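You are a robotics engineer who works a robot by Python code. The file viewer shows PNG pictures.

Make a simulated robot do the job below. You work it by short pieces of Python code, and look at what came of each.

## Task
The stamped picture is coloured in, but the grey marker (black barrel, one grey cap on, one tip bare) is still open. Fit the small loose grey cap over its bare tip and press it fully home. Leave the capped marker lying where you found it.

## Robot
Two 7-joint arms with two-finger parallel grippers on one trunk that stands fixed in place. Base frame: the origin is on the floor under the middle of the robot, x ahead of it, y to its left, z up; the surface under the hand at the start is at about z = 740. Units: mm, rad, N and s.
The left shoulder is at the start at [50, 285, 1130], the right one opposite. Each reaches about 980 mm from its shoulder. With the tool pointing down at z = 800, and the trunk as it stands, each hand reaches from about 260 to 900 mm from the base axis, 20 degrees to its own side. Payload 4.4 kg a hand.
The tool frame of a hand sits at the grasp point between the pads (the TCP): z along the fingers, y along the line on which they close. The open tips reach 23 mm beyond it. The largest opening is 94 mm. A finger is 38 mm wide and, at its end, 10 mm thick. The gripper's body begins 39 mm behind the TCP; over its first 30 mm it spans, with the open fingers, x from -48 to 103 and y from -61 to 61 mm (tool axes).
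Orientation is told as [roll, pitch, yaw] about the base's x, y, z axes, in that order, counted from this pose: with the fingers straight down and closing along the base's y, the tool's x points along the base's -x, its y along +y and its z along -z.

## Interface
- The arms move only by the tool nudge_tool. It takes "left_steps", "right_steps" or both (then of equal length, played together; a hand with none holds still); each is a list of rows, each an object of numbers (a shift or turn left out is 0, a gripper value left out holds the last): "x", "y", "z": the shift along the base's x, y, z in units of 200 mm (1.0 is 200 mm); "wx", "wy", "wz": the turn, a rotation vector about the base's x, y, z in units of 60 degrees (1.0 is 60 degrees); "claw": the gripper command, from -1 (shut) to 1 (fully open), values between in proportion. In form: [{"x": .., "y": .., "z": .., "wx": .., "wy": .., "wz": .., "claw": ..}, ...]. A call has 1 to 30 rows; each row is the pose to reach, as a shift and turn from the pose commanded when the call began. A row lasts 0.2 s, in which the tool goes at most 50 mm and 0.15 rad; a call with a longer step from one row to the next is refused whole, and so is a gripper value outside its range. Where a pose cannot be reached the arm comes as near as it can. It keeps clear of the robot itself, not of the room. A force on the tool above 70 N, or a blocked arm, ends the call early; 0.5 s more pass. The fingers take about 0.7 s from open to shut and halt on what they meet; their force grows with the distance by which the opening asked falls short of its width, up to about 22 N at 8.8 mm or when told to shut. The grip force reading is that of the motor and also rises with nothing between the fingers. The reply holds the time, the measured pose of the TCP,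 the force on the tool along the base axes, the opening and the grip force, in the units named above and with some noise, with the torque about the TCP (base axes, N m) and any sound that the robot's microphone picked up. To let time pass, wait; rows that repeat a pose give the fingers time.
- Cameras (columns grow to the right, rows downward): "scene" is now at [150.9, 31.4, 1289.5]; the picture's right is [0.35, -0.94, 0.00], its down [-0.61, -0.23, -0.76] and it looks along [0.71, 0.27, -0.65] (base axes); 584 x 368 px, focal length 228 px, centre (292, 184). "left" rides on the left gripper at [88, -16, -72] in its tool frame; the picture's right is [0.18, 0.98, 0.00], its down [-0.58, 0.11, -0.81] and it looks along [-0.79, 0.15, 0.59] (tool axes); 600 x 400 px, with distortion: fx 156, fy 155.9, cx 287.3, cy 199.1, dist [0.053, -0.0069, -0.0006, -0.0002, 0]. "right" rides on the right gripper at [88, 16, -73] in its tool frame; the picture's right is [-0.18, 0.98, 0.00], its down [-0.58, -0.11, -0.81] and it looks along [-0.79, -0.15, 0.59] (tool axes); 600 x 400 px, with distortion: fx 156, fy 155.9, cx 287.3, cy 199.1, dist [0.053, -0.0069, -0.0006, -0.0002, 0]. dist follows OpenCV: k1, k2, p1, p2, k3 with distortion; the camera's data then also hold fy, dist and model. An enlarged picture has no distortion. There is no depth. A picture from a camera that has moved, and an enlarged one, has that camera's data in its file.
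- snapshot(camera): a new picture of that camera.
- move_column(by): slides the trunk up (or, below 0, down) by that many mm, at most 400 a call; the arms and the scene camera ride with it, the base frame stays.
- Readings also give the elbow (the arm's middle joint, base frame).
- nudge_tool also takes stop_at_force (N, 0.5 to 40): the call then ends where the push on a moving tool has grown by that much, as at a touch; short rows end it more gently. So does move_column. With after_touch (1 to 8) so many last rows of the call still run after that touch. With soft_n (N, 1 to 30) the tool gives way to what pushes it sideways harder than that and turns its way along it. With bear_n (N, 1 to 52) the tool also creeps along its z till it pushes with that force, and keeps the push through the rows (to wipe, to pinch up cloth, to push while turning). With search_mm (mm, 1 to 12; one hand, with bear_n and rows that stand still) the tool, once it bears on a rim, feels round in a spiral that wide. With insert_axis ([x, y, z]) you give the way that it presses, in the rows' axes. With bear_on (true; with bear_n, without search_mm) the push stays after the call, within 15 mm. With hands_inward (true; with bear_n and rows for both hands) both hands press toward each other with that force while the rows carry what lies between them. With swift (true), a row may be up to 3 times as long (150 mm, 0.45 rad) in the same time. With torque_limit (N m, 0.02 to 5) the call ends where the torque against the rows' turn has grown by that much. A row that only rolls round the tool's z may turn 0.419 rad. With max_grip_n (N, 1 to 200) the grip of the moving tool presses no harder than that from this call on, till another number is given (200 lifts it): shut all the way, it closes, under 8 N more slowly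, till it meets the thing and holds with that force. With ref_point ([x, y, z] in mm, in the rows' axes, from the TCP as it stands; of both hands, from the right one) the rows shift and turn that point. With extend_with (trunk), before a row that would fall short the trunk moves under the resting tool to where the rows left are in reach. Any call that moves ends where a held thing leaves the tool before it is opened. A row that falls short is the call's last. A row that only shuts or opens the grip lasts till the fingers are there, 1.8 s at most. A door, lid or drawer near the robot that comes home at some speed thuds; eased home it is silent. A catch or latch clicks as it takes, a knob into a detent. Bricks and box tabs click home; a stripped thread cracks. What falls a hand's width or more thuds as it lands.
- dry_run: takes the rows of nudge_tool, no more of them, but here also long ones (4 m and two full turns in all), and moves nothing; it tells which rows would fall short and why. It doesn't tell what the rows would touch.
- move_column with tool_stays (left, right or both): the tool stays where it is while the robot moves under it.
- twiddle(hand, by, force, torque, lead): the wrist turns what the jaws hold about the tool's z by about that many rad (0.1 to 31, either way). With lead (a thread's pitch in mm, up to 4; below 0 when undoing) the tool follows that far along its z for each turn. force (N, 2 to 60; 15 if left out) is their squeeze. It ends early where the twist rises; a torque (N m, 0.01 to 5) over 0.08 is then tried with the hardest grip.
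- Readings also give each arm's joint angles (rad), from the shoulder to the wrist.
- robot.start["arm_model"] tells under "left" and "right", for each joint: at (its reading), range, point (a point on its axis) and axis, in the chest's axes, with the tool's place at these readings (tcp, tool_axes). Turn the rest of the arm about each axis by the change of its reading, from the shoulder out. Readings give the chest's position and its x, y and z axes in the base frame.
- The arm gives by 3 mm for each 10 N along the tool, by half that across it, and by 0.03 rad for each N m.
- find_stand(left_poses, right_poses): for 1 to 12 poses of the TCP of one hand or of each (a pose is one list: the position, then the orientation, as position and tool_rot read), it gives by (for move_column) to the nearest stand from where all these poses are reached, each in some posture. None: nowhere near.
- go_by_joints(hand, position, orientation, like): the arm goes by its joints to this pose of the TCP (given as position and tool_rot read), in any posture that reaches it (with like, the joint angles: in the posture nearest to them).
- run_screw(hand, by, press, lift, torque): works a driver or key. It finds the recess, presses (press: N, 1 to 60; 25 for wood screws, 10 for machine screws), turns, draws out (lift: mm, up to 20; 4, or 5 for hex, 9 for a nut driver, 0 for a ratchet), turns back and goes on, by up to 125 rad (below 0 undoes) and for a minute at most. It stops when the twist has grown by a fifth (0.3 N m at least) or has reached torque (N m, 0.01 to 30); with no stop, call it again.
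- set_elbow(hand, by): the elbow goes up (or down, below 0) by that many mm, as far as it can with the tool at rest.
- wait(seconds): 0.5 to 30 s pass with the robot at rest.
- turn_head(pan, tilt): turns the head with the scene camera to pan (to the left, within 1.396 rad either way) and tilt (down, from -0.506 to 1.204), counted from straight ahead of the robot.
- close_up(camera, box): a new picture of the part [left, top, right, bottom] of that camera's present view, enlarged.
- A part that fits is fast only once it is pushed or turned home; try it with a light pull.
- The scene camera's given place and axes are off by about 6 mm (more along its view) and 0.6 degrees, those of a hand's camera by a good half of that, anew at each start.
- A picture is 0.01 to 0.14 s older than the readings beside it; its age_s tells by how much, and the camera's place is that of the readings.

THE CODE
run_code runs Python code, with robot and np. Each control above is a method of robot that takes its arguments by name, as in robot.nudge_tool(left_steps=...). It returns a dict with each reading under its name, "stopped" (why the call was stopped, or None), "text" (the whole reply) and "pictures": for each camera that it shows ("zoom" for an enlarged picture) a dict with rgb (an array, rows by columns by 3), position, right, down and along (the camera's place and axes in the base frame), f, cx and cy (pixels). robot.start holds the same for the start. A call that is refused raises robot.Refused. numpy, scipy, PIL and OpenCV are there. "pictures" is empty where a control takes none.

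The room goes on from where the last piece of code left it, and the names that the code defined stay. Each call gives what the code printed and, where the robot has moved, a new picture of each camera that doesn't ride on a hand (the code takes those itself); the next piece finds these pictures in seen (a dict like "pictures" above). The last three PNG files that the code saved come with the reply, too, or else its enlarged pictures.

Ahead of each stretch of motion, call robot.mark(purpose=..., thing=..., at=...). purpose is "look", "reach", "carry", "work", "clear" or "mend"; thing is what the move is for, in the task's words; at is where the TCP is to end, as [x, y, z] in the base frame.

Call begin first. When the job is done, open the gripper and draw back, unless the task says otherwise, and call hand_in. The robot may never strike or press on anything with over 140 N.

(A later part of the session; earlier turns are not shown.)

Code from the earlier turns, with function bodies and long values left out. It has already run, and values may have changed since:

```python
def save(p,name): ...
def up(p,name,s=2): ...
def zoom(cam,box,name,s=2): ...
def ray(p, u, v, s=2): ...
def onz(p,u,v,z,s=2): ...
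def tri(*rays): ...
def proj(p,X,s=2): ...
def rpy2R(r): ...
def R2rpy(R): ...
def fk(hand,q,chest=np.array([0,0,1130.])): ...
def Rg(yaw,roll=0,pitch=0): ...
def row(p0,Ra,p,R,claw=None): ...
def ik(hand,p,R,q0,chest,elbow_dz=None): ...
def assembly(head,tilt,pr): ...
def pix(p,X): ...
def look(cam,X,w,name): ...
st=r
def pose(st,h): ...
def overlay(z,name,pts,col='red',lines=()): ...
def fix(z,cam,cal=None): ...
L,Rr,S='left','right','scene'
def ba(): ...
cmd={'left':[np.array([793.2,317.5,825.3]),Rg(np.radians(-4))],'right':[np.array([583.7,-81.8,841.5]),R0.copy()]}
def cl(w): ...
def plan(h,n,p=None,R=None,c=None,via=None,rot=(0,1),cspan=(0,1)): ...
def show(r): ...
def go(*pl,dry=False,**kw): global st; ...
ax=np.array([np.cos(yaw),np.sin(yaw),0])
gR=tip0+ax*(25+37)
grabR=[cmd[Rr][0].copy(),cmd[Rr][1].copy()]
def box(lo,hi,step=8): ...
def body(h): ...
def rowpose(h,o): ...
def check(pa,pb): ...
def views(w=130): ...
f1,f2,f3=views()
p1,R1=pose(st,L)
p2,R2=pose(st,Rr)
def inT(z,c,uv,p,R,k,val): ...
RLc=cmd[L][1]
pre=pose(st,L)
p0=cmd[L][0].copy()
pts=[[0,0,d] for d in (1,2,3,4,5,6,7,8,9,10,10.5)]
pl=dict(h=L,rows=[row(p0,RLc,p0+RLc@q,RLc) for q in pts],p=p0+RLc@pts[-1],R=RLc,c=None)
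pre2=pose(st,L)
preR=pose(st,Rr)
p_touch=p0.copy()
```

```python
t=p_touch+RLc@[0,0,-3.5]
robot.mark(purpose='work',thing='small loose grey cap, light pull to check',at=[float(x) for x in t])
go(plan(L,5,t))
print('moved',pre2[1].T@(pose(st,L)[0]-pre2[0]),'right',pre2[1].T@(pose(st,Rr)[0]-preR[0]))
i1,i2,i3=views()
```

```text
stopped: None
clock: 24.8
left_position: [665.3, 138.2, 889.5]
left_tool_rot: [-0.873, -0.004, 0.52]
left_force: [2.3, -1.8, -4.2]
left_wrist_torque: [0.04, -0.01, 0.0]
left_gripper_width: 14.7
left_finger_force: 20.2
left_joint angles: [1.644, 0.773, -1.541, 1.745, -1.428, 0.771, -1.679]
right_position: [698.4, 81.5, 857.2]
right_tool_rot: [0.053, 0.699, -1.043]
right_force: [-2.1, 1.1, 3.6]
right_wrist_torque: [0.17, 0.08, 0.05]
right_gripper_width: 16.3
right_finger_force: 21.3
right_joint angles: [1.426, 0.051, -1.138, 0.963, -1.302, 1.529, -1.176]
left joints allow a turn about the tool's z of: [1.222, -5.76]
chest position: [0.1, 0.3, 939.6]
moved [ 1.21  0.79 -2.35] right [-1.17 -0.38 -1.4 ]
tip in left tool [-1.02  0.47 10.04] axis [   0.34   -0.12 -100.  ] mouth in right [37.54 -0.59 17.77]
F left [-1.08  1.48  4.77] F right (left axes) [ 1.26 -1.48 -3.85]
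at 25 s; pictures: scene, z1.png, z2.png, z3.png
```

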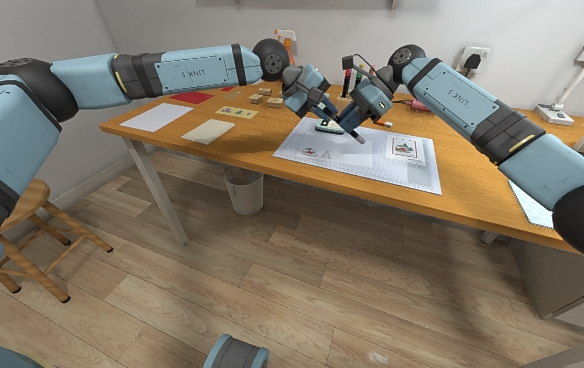

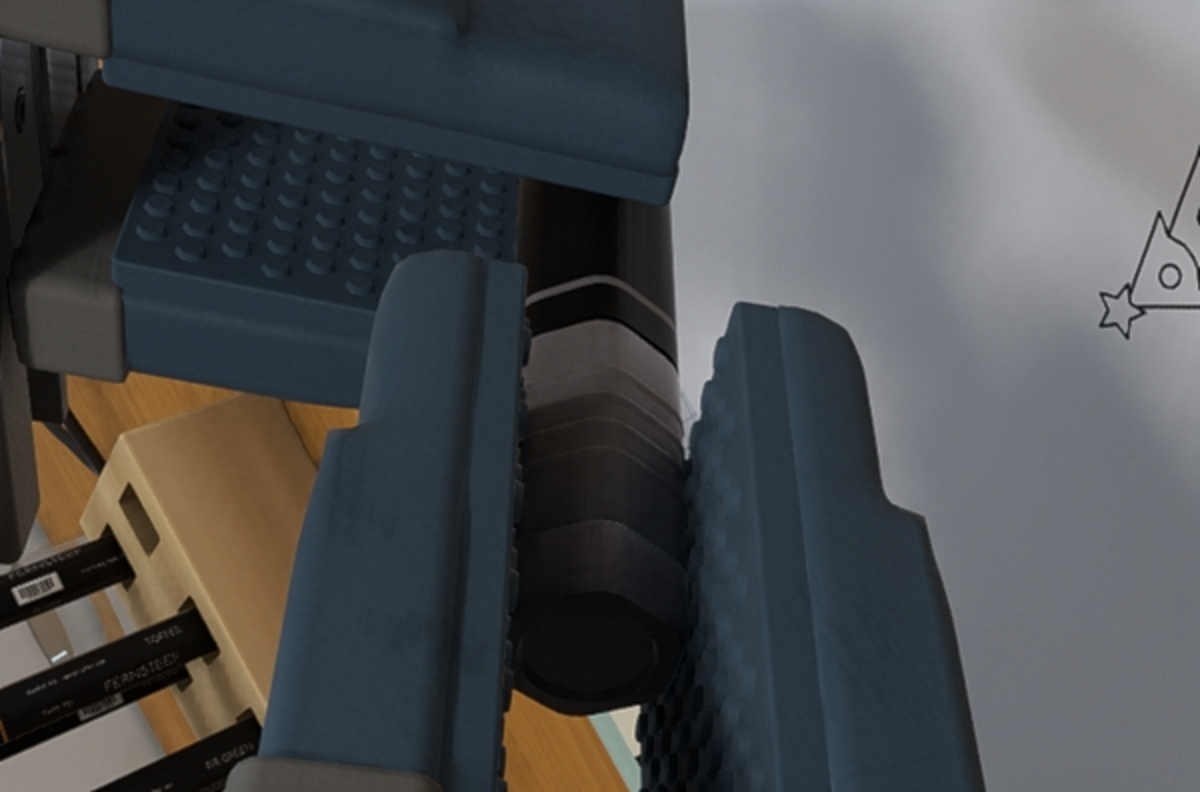

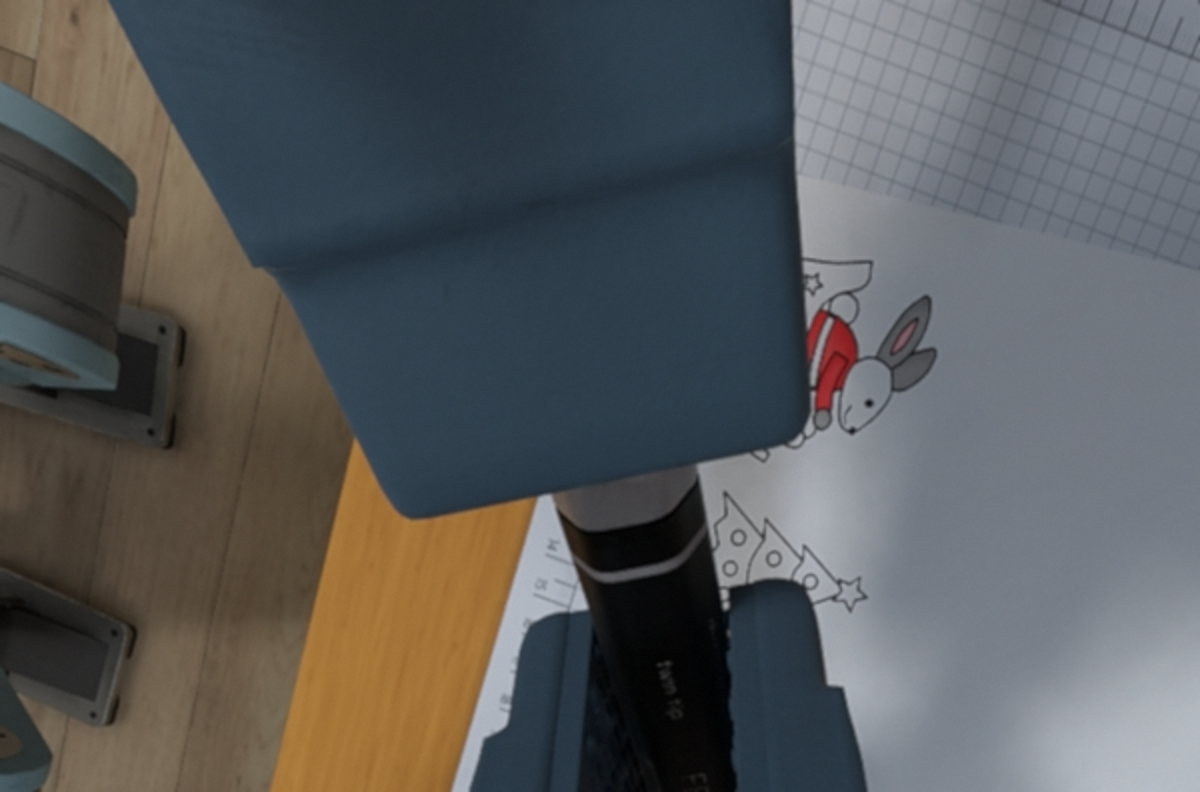

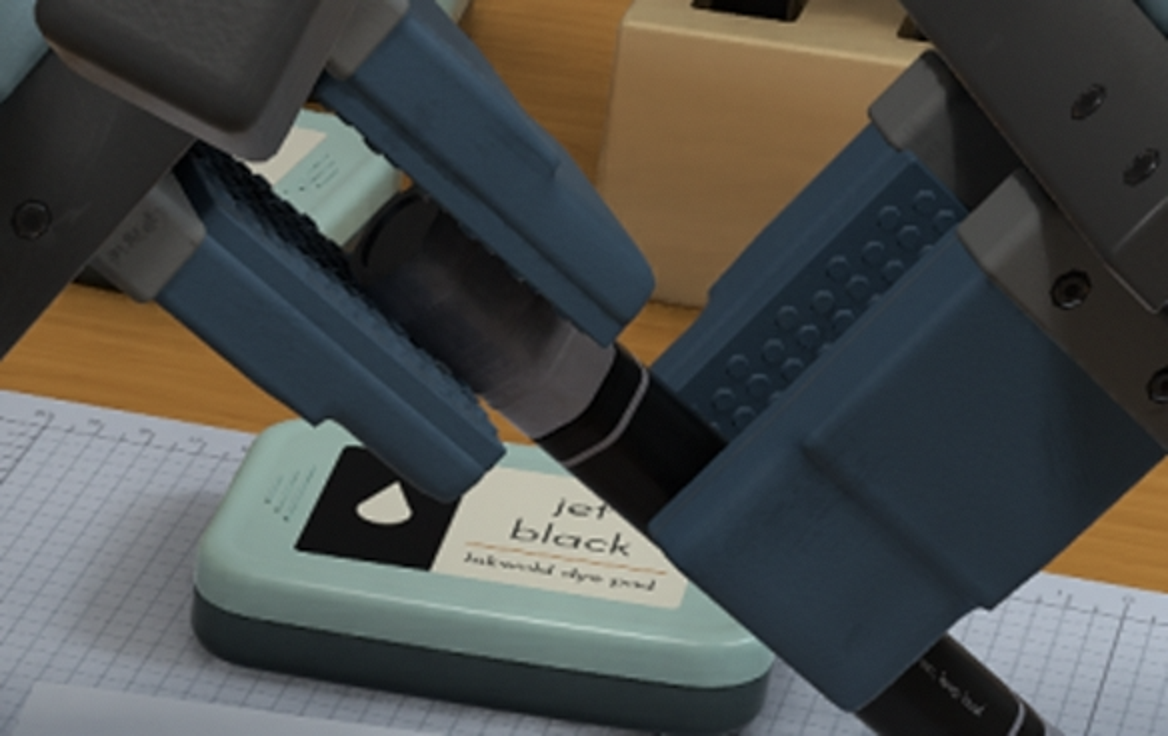

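```python
p0=cmd[L][0].copy()
endL=p0+RLc@[0,0,-95]+[0,75,0]
back=plan(L,8,endL,via=[p0+RLc@[0,0,-60],p0+RLc@[0,0,-90]+[0,15,0]])
rows=[row(p0,RLc,p0+RLc@[0,0,d],RLc,cl(42)) for d in (2,2.5,2)]
for i,o in enumerate(back['rows']):
    o['claw']=float(cl(42) if i<4 else cl(42+13*(i-3))); rows.append(o)
pl=dict(h=L,rows=rows,p=endL,R=RLc,c=1.0)
check(plan(Rr,len(rows)),pl); go(pl,dry=True)
robot.mark(purpose='clear',thing='small loose grey cap',at=[float(x) for x in endL])
go(pl)
p2,R2=pose(st,Rr)
j1=look(Rr,p2+R2@[45,0,18],220,'z1.png'); j2=look(S,p2+R2@[-10,0,18]+[0,8,5],85,'z2.png')
```

```text
[700.  80. 855.] [665.06 138.41 889.02] gap 3.4 low 778 857
[700.  80. 855.] [665.25 138.08 888.7 ] gap 2.9 low 778 857
[700.  80. 855.] [665.06 138.41 889.02] gap 3.4 low 778 857
[700.  80. 855.] [661.4  144.84 895.17] gap 3.4 low 778 864
[700.  80. 855.] [654.36 158.16 906.99] gap 7.8 low 778 875
[700.  80. 855.] [645.87 177.1  921.23] gap 32.8 low 778 890
[700.  80. 855.] [638.2  199.93 934.1 ] gap 59.1 low 778 902
[700.  80. 855.] [632.66 225.14 943.39] gap 80.5 low 778 912
[700.  80. 855.] [629.52 250.03 948.68] gap 102.1 low 778 917
[700.  80. 855.] [628.21 269.75 950.87] gap 119.6 low 778 919
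[700.  80. 855.] [627.91 277.76 951.37] gap 126.7 low 778 920
every row is in reach
stopped: None
clock: 27.4
left_position: [626.1, 275.6, 950.7]
left_tool_rot: [-0.879, -0.002, 0.524]
left_force: [-0.3, 0.4, 0.8]
left_wrist_torque: [-0.01, 0.02, -0.01]
left_gripper_width: 94.0
left_finger_force: 0.1
left_joint angles: [1.677, 1.058, -1.426, 1.815, -1.201, 0.946, -1.904]
right_position: [698.5, 79.4, 854.0]
right_tool_rot: [0.051, 0.694, -1.047]
right_force: [0.2, 0.5, 0.4]
right_wrist_torque: [0.02, 0.02, -0.03]
right_gripper_width: 16.3
right_finger_force: 20.6
right_joint angles: [1.424, 0.051, -1.141, 0.962, -1.306, 1.529, -1.175]
left joints allow a turn about the tool's z of: [1.047, -5.411]
chest position: [0.1, 0.3, 939.8]
at 27 s; pictures: scene, z1.png, z2.png
```

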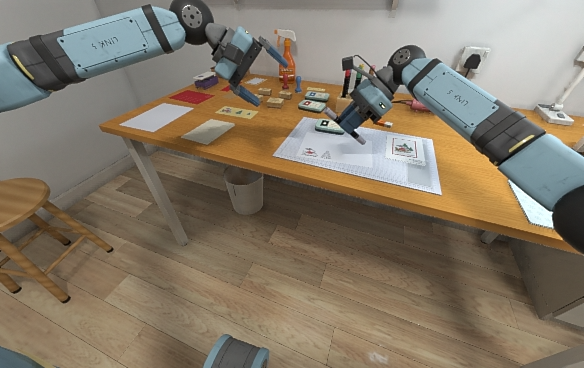

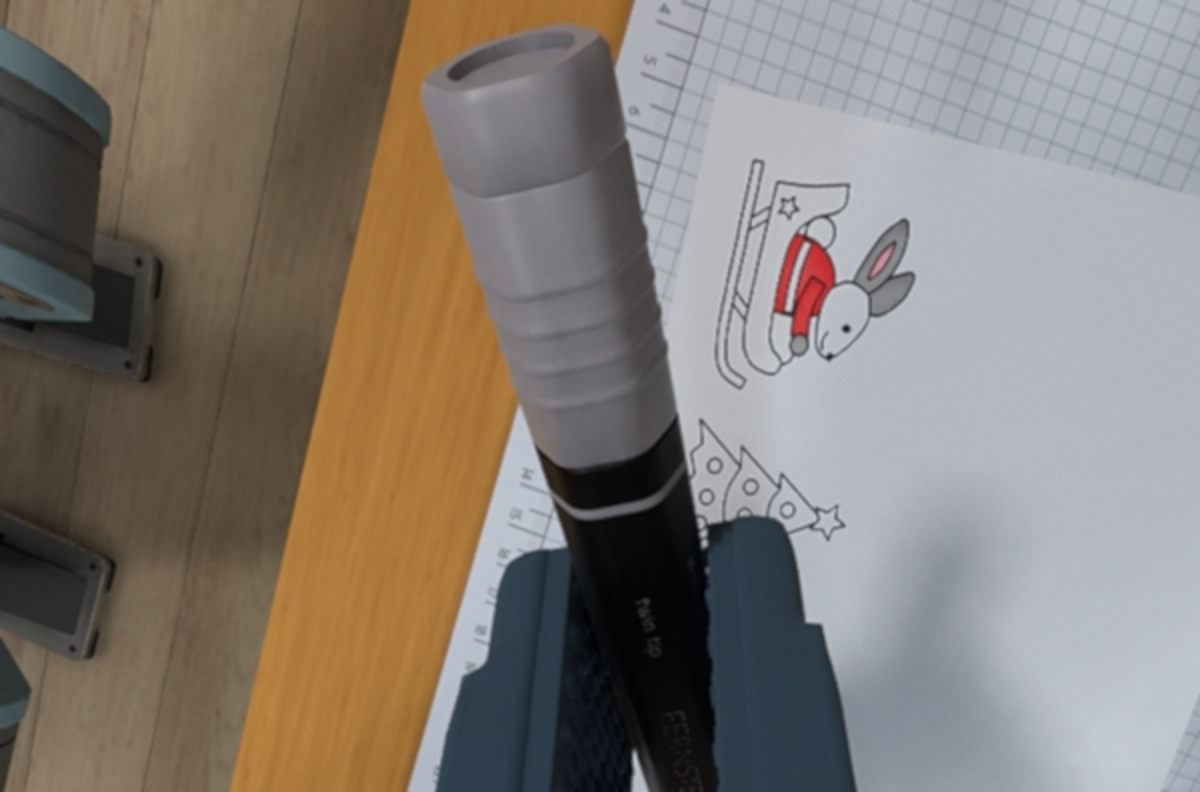

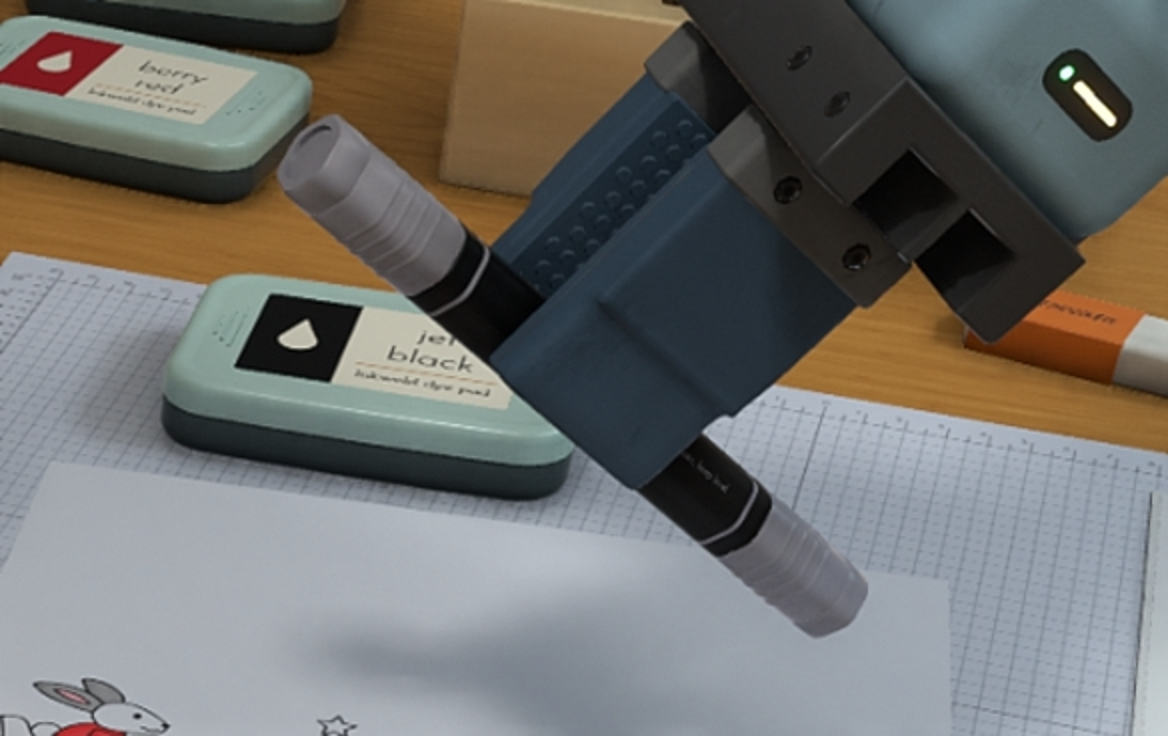

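```python
tgt=np.array([745.5,134.6,769.3])
pa=plan(Rr,11,tgt+[0,0,5],grabR[1],via=[tgt+[-3,-4,65]],rot=(0,0.85))
check(pa,plan(L,11)); go(pa,dry=True)
robot.mark(purpose='carry',thing='capped grey marker',at=[float(x) for x in tgt])
go(pa)
dz=st['right_position'][2]-769.0
if st['stopped'] is None:
    go(plan(Rr,4,cmd[Rr][0]-[0,0,dz]),stop_at_force=3)
p2,R2=pose(st,Rr)
k1=look(Rr,gR-ax*30,330,'z1.png'); k2=look(S,[752,140,760],60,'z2.png')
```

```text
[701.96  82.33 854.01] [627.91 277.76 951.37] gap 122.7 low 778 920
[707.11  88.47 851.09] [627.91 277.76 951.37] gap 111.7 low 779 920
[714.2   96.92 846.13] [627.91 277.76 951.37] gap 96.7 low 779 920
[721.98 106.2  839.01] [627.91 277.76 951.37] gap 81.4 low 778 920
[729.35 115.02 829.78] [627.91 277.76 951.37] gap 68.6 low 777 920
[735.54 122.45 818.81] [627.91 277.76 951.37] gap 62.0 low 775 920
[740.13 127.99 806.81] [627.91 277.76 951.37] gap 54.8 low 771 920
[743.09 131.59 794.9 ] [627.91 277.76 951.37] gap 57.0 low 765 920
[744.68 133.55 784.46] [627.91 277.76 951.37] gap 63.6 low 758 920
[745.34 134.39 777.07] [627.91 277.76 951.37] gap 68.0 low 751 920
[745.5 134.6 774.3] [627.91 277.76 951.37] gap 69.8 low 748 920
every row is in reach
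stopped: None
clock: 29.9
left_position: [626.4, 275.3, 950.6]
left_tool_rot: [-0.877, -0.002, 0.524]
left_force: [1.6, -0.1, 0.3]
left_wrist_torque: [0.0, 0.01, 0.01]
left_gripper_width: 94.0
left_finger_force: 0.2
left_joint angles: [1.677, 1.058, -1.426, 1.815, -1.203, 0.946, -1.904]
right_position: [744.2, 133.5, 775.4]
right_tool_rot: [0.047, 0.003, -0.469]
right_force: [-0.1, -0.3, 0.3]
right_wrist_torque: [-0.04, 0.03, 0.04]
right_gripper_width: 16.3
right_finger_force: 21.3
right_joint angles: [1.543, -0.293, -1.482, 0.503, -1.651, 1.548, -1.881]
right joints allow a turn about the tool's z of: [4.887, -1.047]
chest position: [0.1, 0.2, 939.8]
stopped: None
clock: 31.1
left_position: [626.3, 275.4, 950.7]
left_tool_rot: [-0.877, -0.002, 0.524]
left_force: [-0.4, 0.5, 0.1]
left_wrist_torque: [0.03, -0.01, 0.02]
left_gripper_width: 94.0
left_finger_force: 0.1
left_joint angles: [1.677, 1.058, -1.426, 1.815, -1.203, 0.946, -1.904]
right_position: [744.3, 134.4, 768.8]
right_tool_rot: [0.041, -0.002, -0.468]
right_force: [0.5, -0.3, 0.4]
right_wrist_torque: [0.01, 0.02, -0.03]
right_gripper_width: 16.3
right_finger_force: 21.7
right_joint angles: [1.536, -0.304, -1.489, 0.485, -1.656, 1.543, -1.888]
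right joints allow a turn about the tool's z of: [4.887, -1.047]
chest position: [0.0, 0.3, 939.9]
at 31 s; pictures: scene, z1.png, z2.png
```

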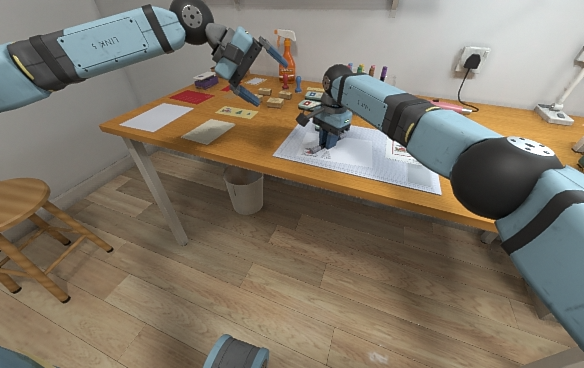

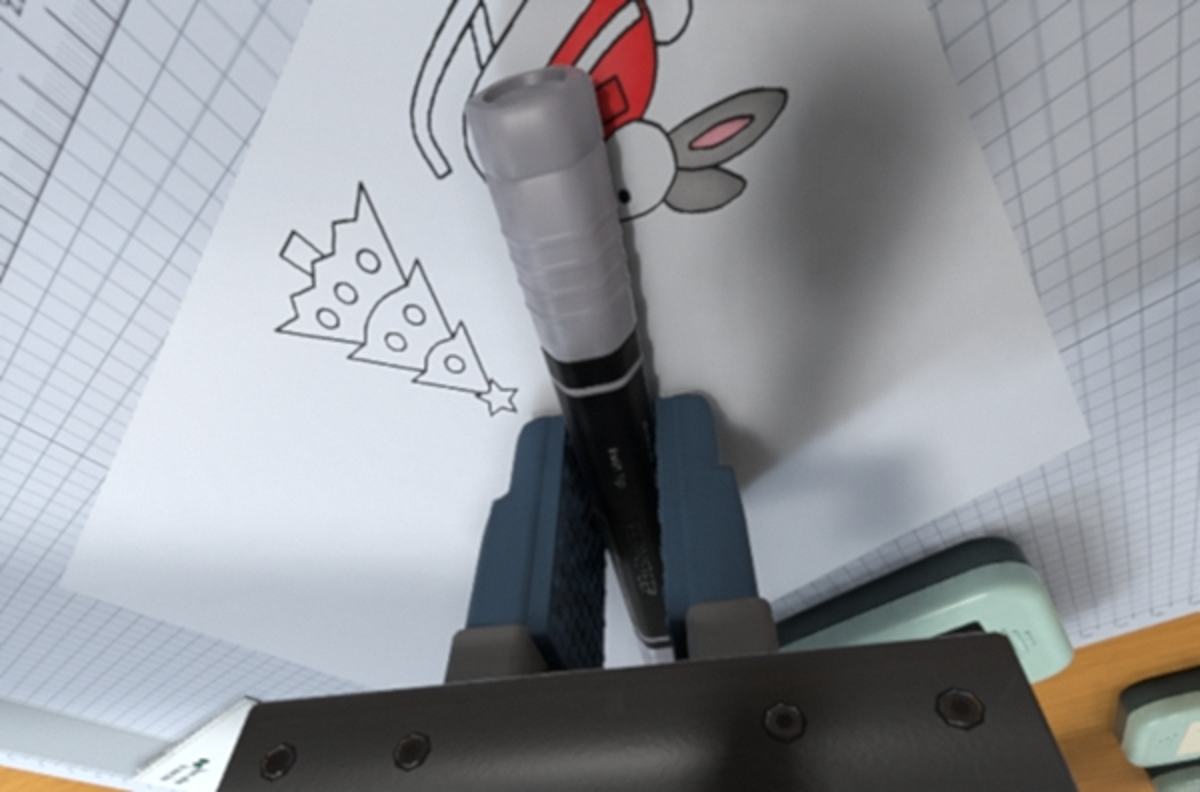

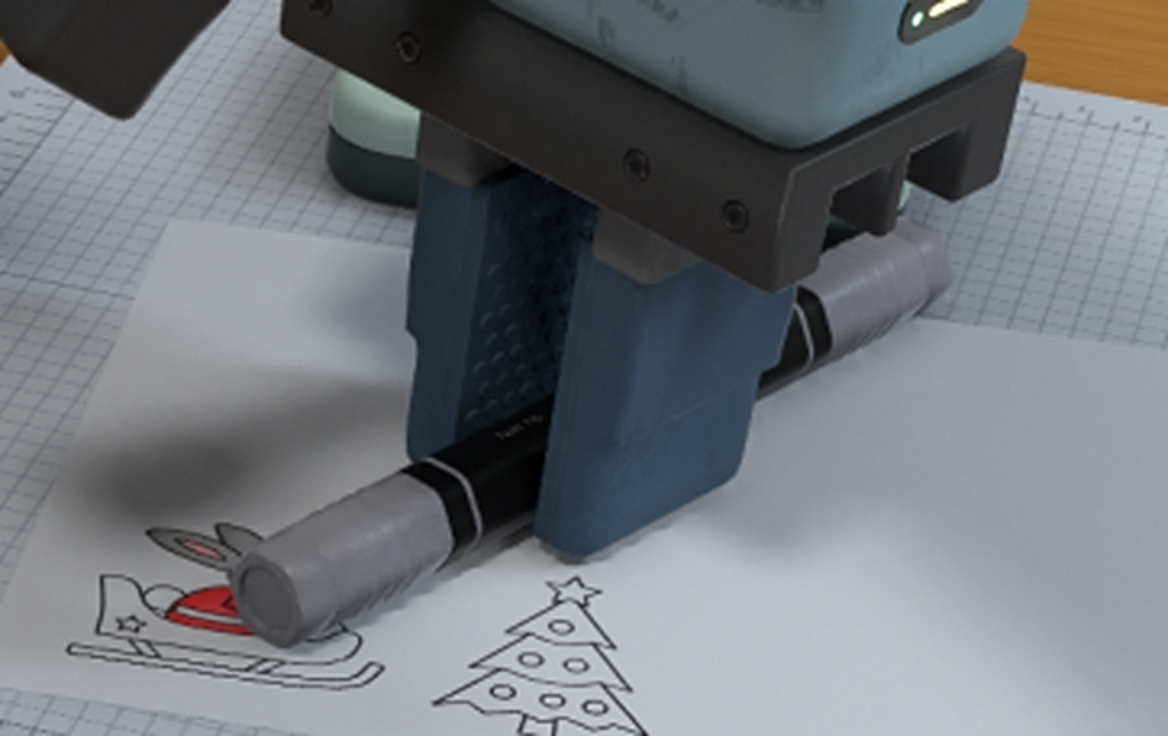

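```python
p0,Rc=cmd[Rr][0].copy(),cmd[Rr][1]
endR=p0+[-70,-110,125]
back=plan(Rr,9,endR,via=[p0+[0,-2,70],p0+[-15,-25,115]])
rows=[row(p0,Rc,p0+[0,0,d],Rc,cl(32)) for d in (0,0.5,1.5)]
for i,o in enumerate(back['rows']):
    o['claw']=float(min(1,cl(32+max(0,i-2)*13))); rows.append(o)
pl=dict(h=Rr,rows=rows,p=endR,R=Rc,c=1.0)
check(pl,plan(L,len(rows))); go(pl,dry=True)
robot.mark(purpose='clear',thing='capped grey marker',at=[float(x) for x in endR])
go(pl)
m1=look(S,[755,140,752],60,'z1.png'); m2=zoom(S,[170,40,460,223],'z2.png')
print(onz(fix(m1,S),584,368,751))
```

```text
[745.5 134.6 767.9] [627.91 277.76 951.37] gap 74.3 low 742 920
[745.5 134.6 768.4] [627.91 277.76 951.37] gap 74.0 low 742 920
[745.5 134.6 769.4] [627.91 277.76 951.37] gap 73.2 low 743 920
[745.45 134.32 775.01] [627.91 277.76 951.37] gap 69.5 low 749 920
[744.73 132.76 793.19] [627.91 277.76 951.37] gap 58.6 low 767 920
[742.04 128.1  817.13] [627.91 277.76 951.37] gap 47.8 low 791 920
[735.86 118.17 841.7 ] [627.91 277.76 951.37] gap 50.6 low 815 920
[725.25 101.57 862.86] [627.91 277.76 951.37] gap 61.7 low 837 920
[710.65  78.92 878.24] [627.91 277.76 951.37] gap 82.4 low 852 920
[694.46  53.9  887.46] [627.91 277.76 951.37] gap 108.6 low 861 920
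[681.02  33.13 891.75] [627.91 277.76 951.37] gap 131.4 low 865 920
[675.5  24.6 892.9] [627.91 277.76 951.37] gap 141.0 low 867 920
every row is in reach
stopped: None
clock: 34.2
left_position: [626.4, 275.1, 950.6]
left_tool_rot: [-0.877, -0.002, 0.524]
left_force: [-0.2, -0.2, 0.5]
left_wrist_torque: [0.01, -0.01, -0.01]
left_gripper_width: 94.0
left_finger_force: 0.0
left_joint angles: [1.677, 1.058, -1.426, 1.815, -1.203, 0.946, -1.904]
right_position: [675.9, 25.5, 894.5]
right_tool_rot: [0.04, 0.0, -0.468]
right_force: [-0.1, 0.8, -0.4]
right_wrist_torque: [0.01, 0.0, 0.0]
right_gripper_width: 94.0
right_finger_force: 0.1
right_joint angles: [1.656, 0.12, -1.405, 1.187, -1.555, 1.723, -1.599]
right joints allow a turn about the tool's z of: [4.538, -1.396]
chest position: [0.1, 0.2, 939.8]
[757.45 136.7  751.  ]
at 34 s; pictures: scene, z1.png, z2.png
```

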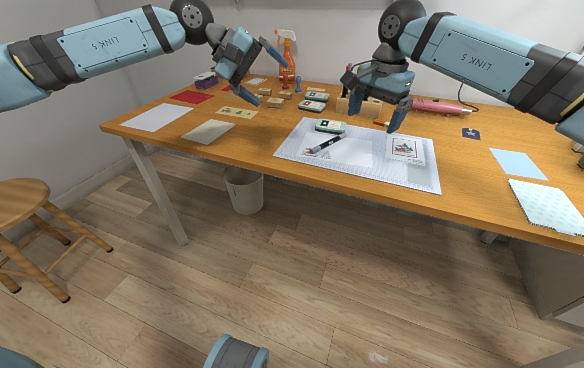

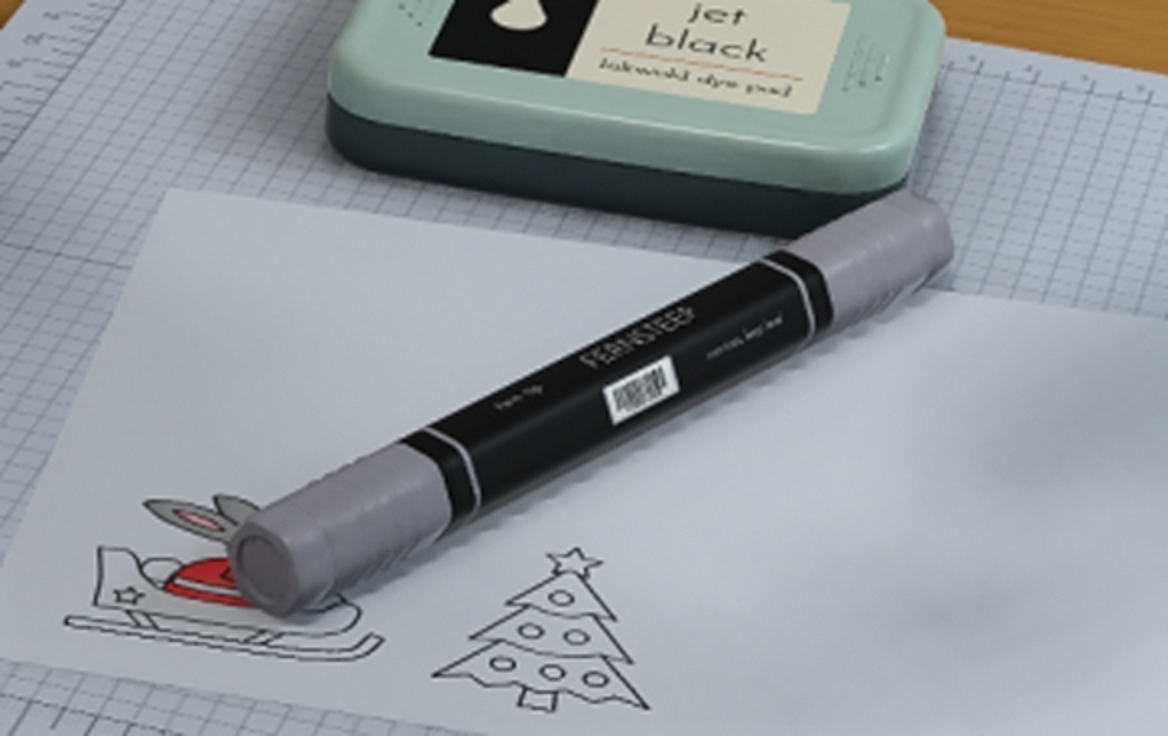

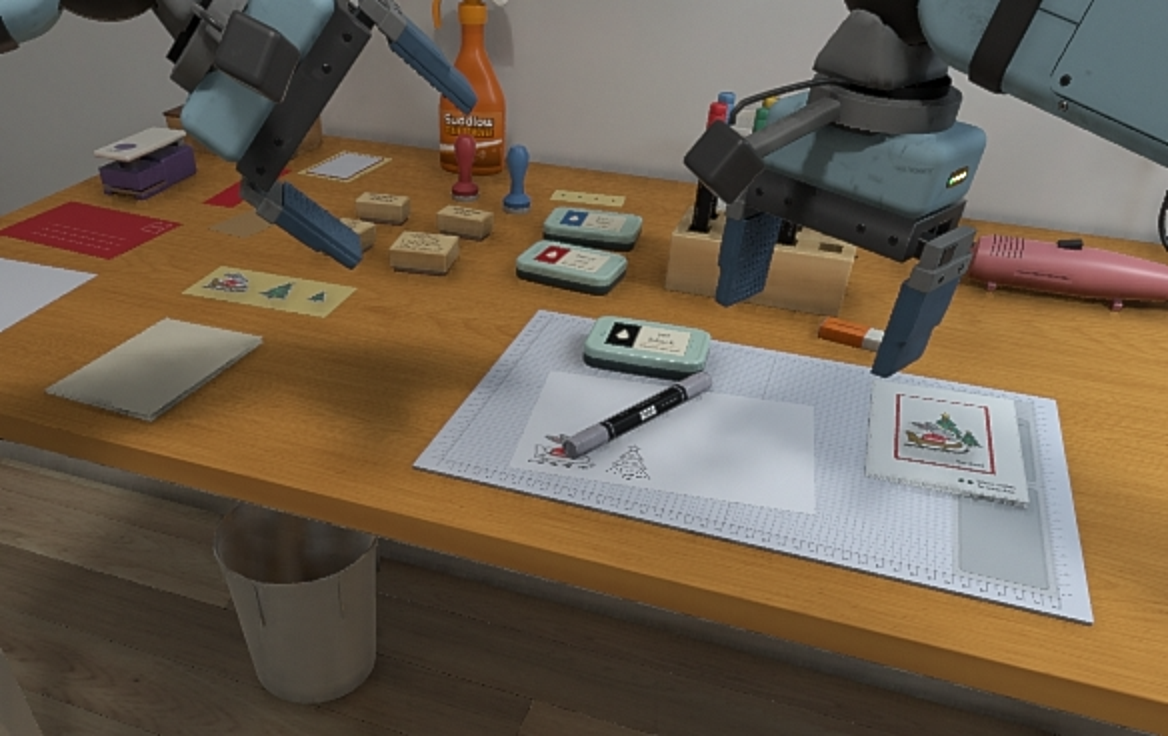

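Request:
hand_in()

```text
Handed in.
```

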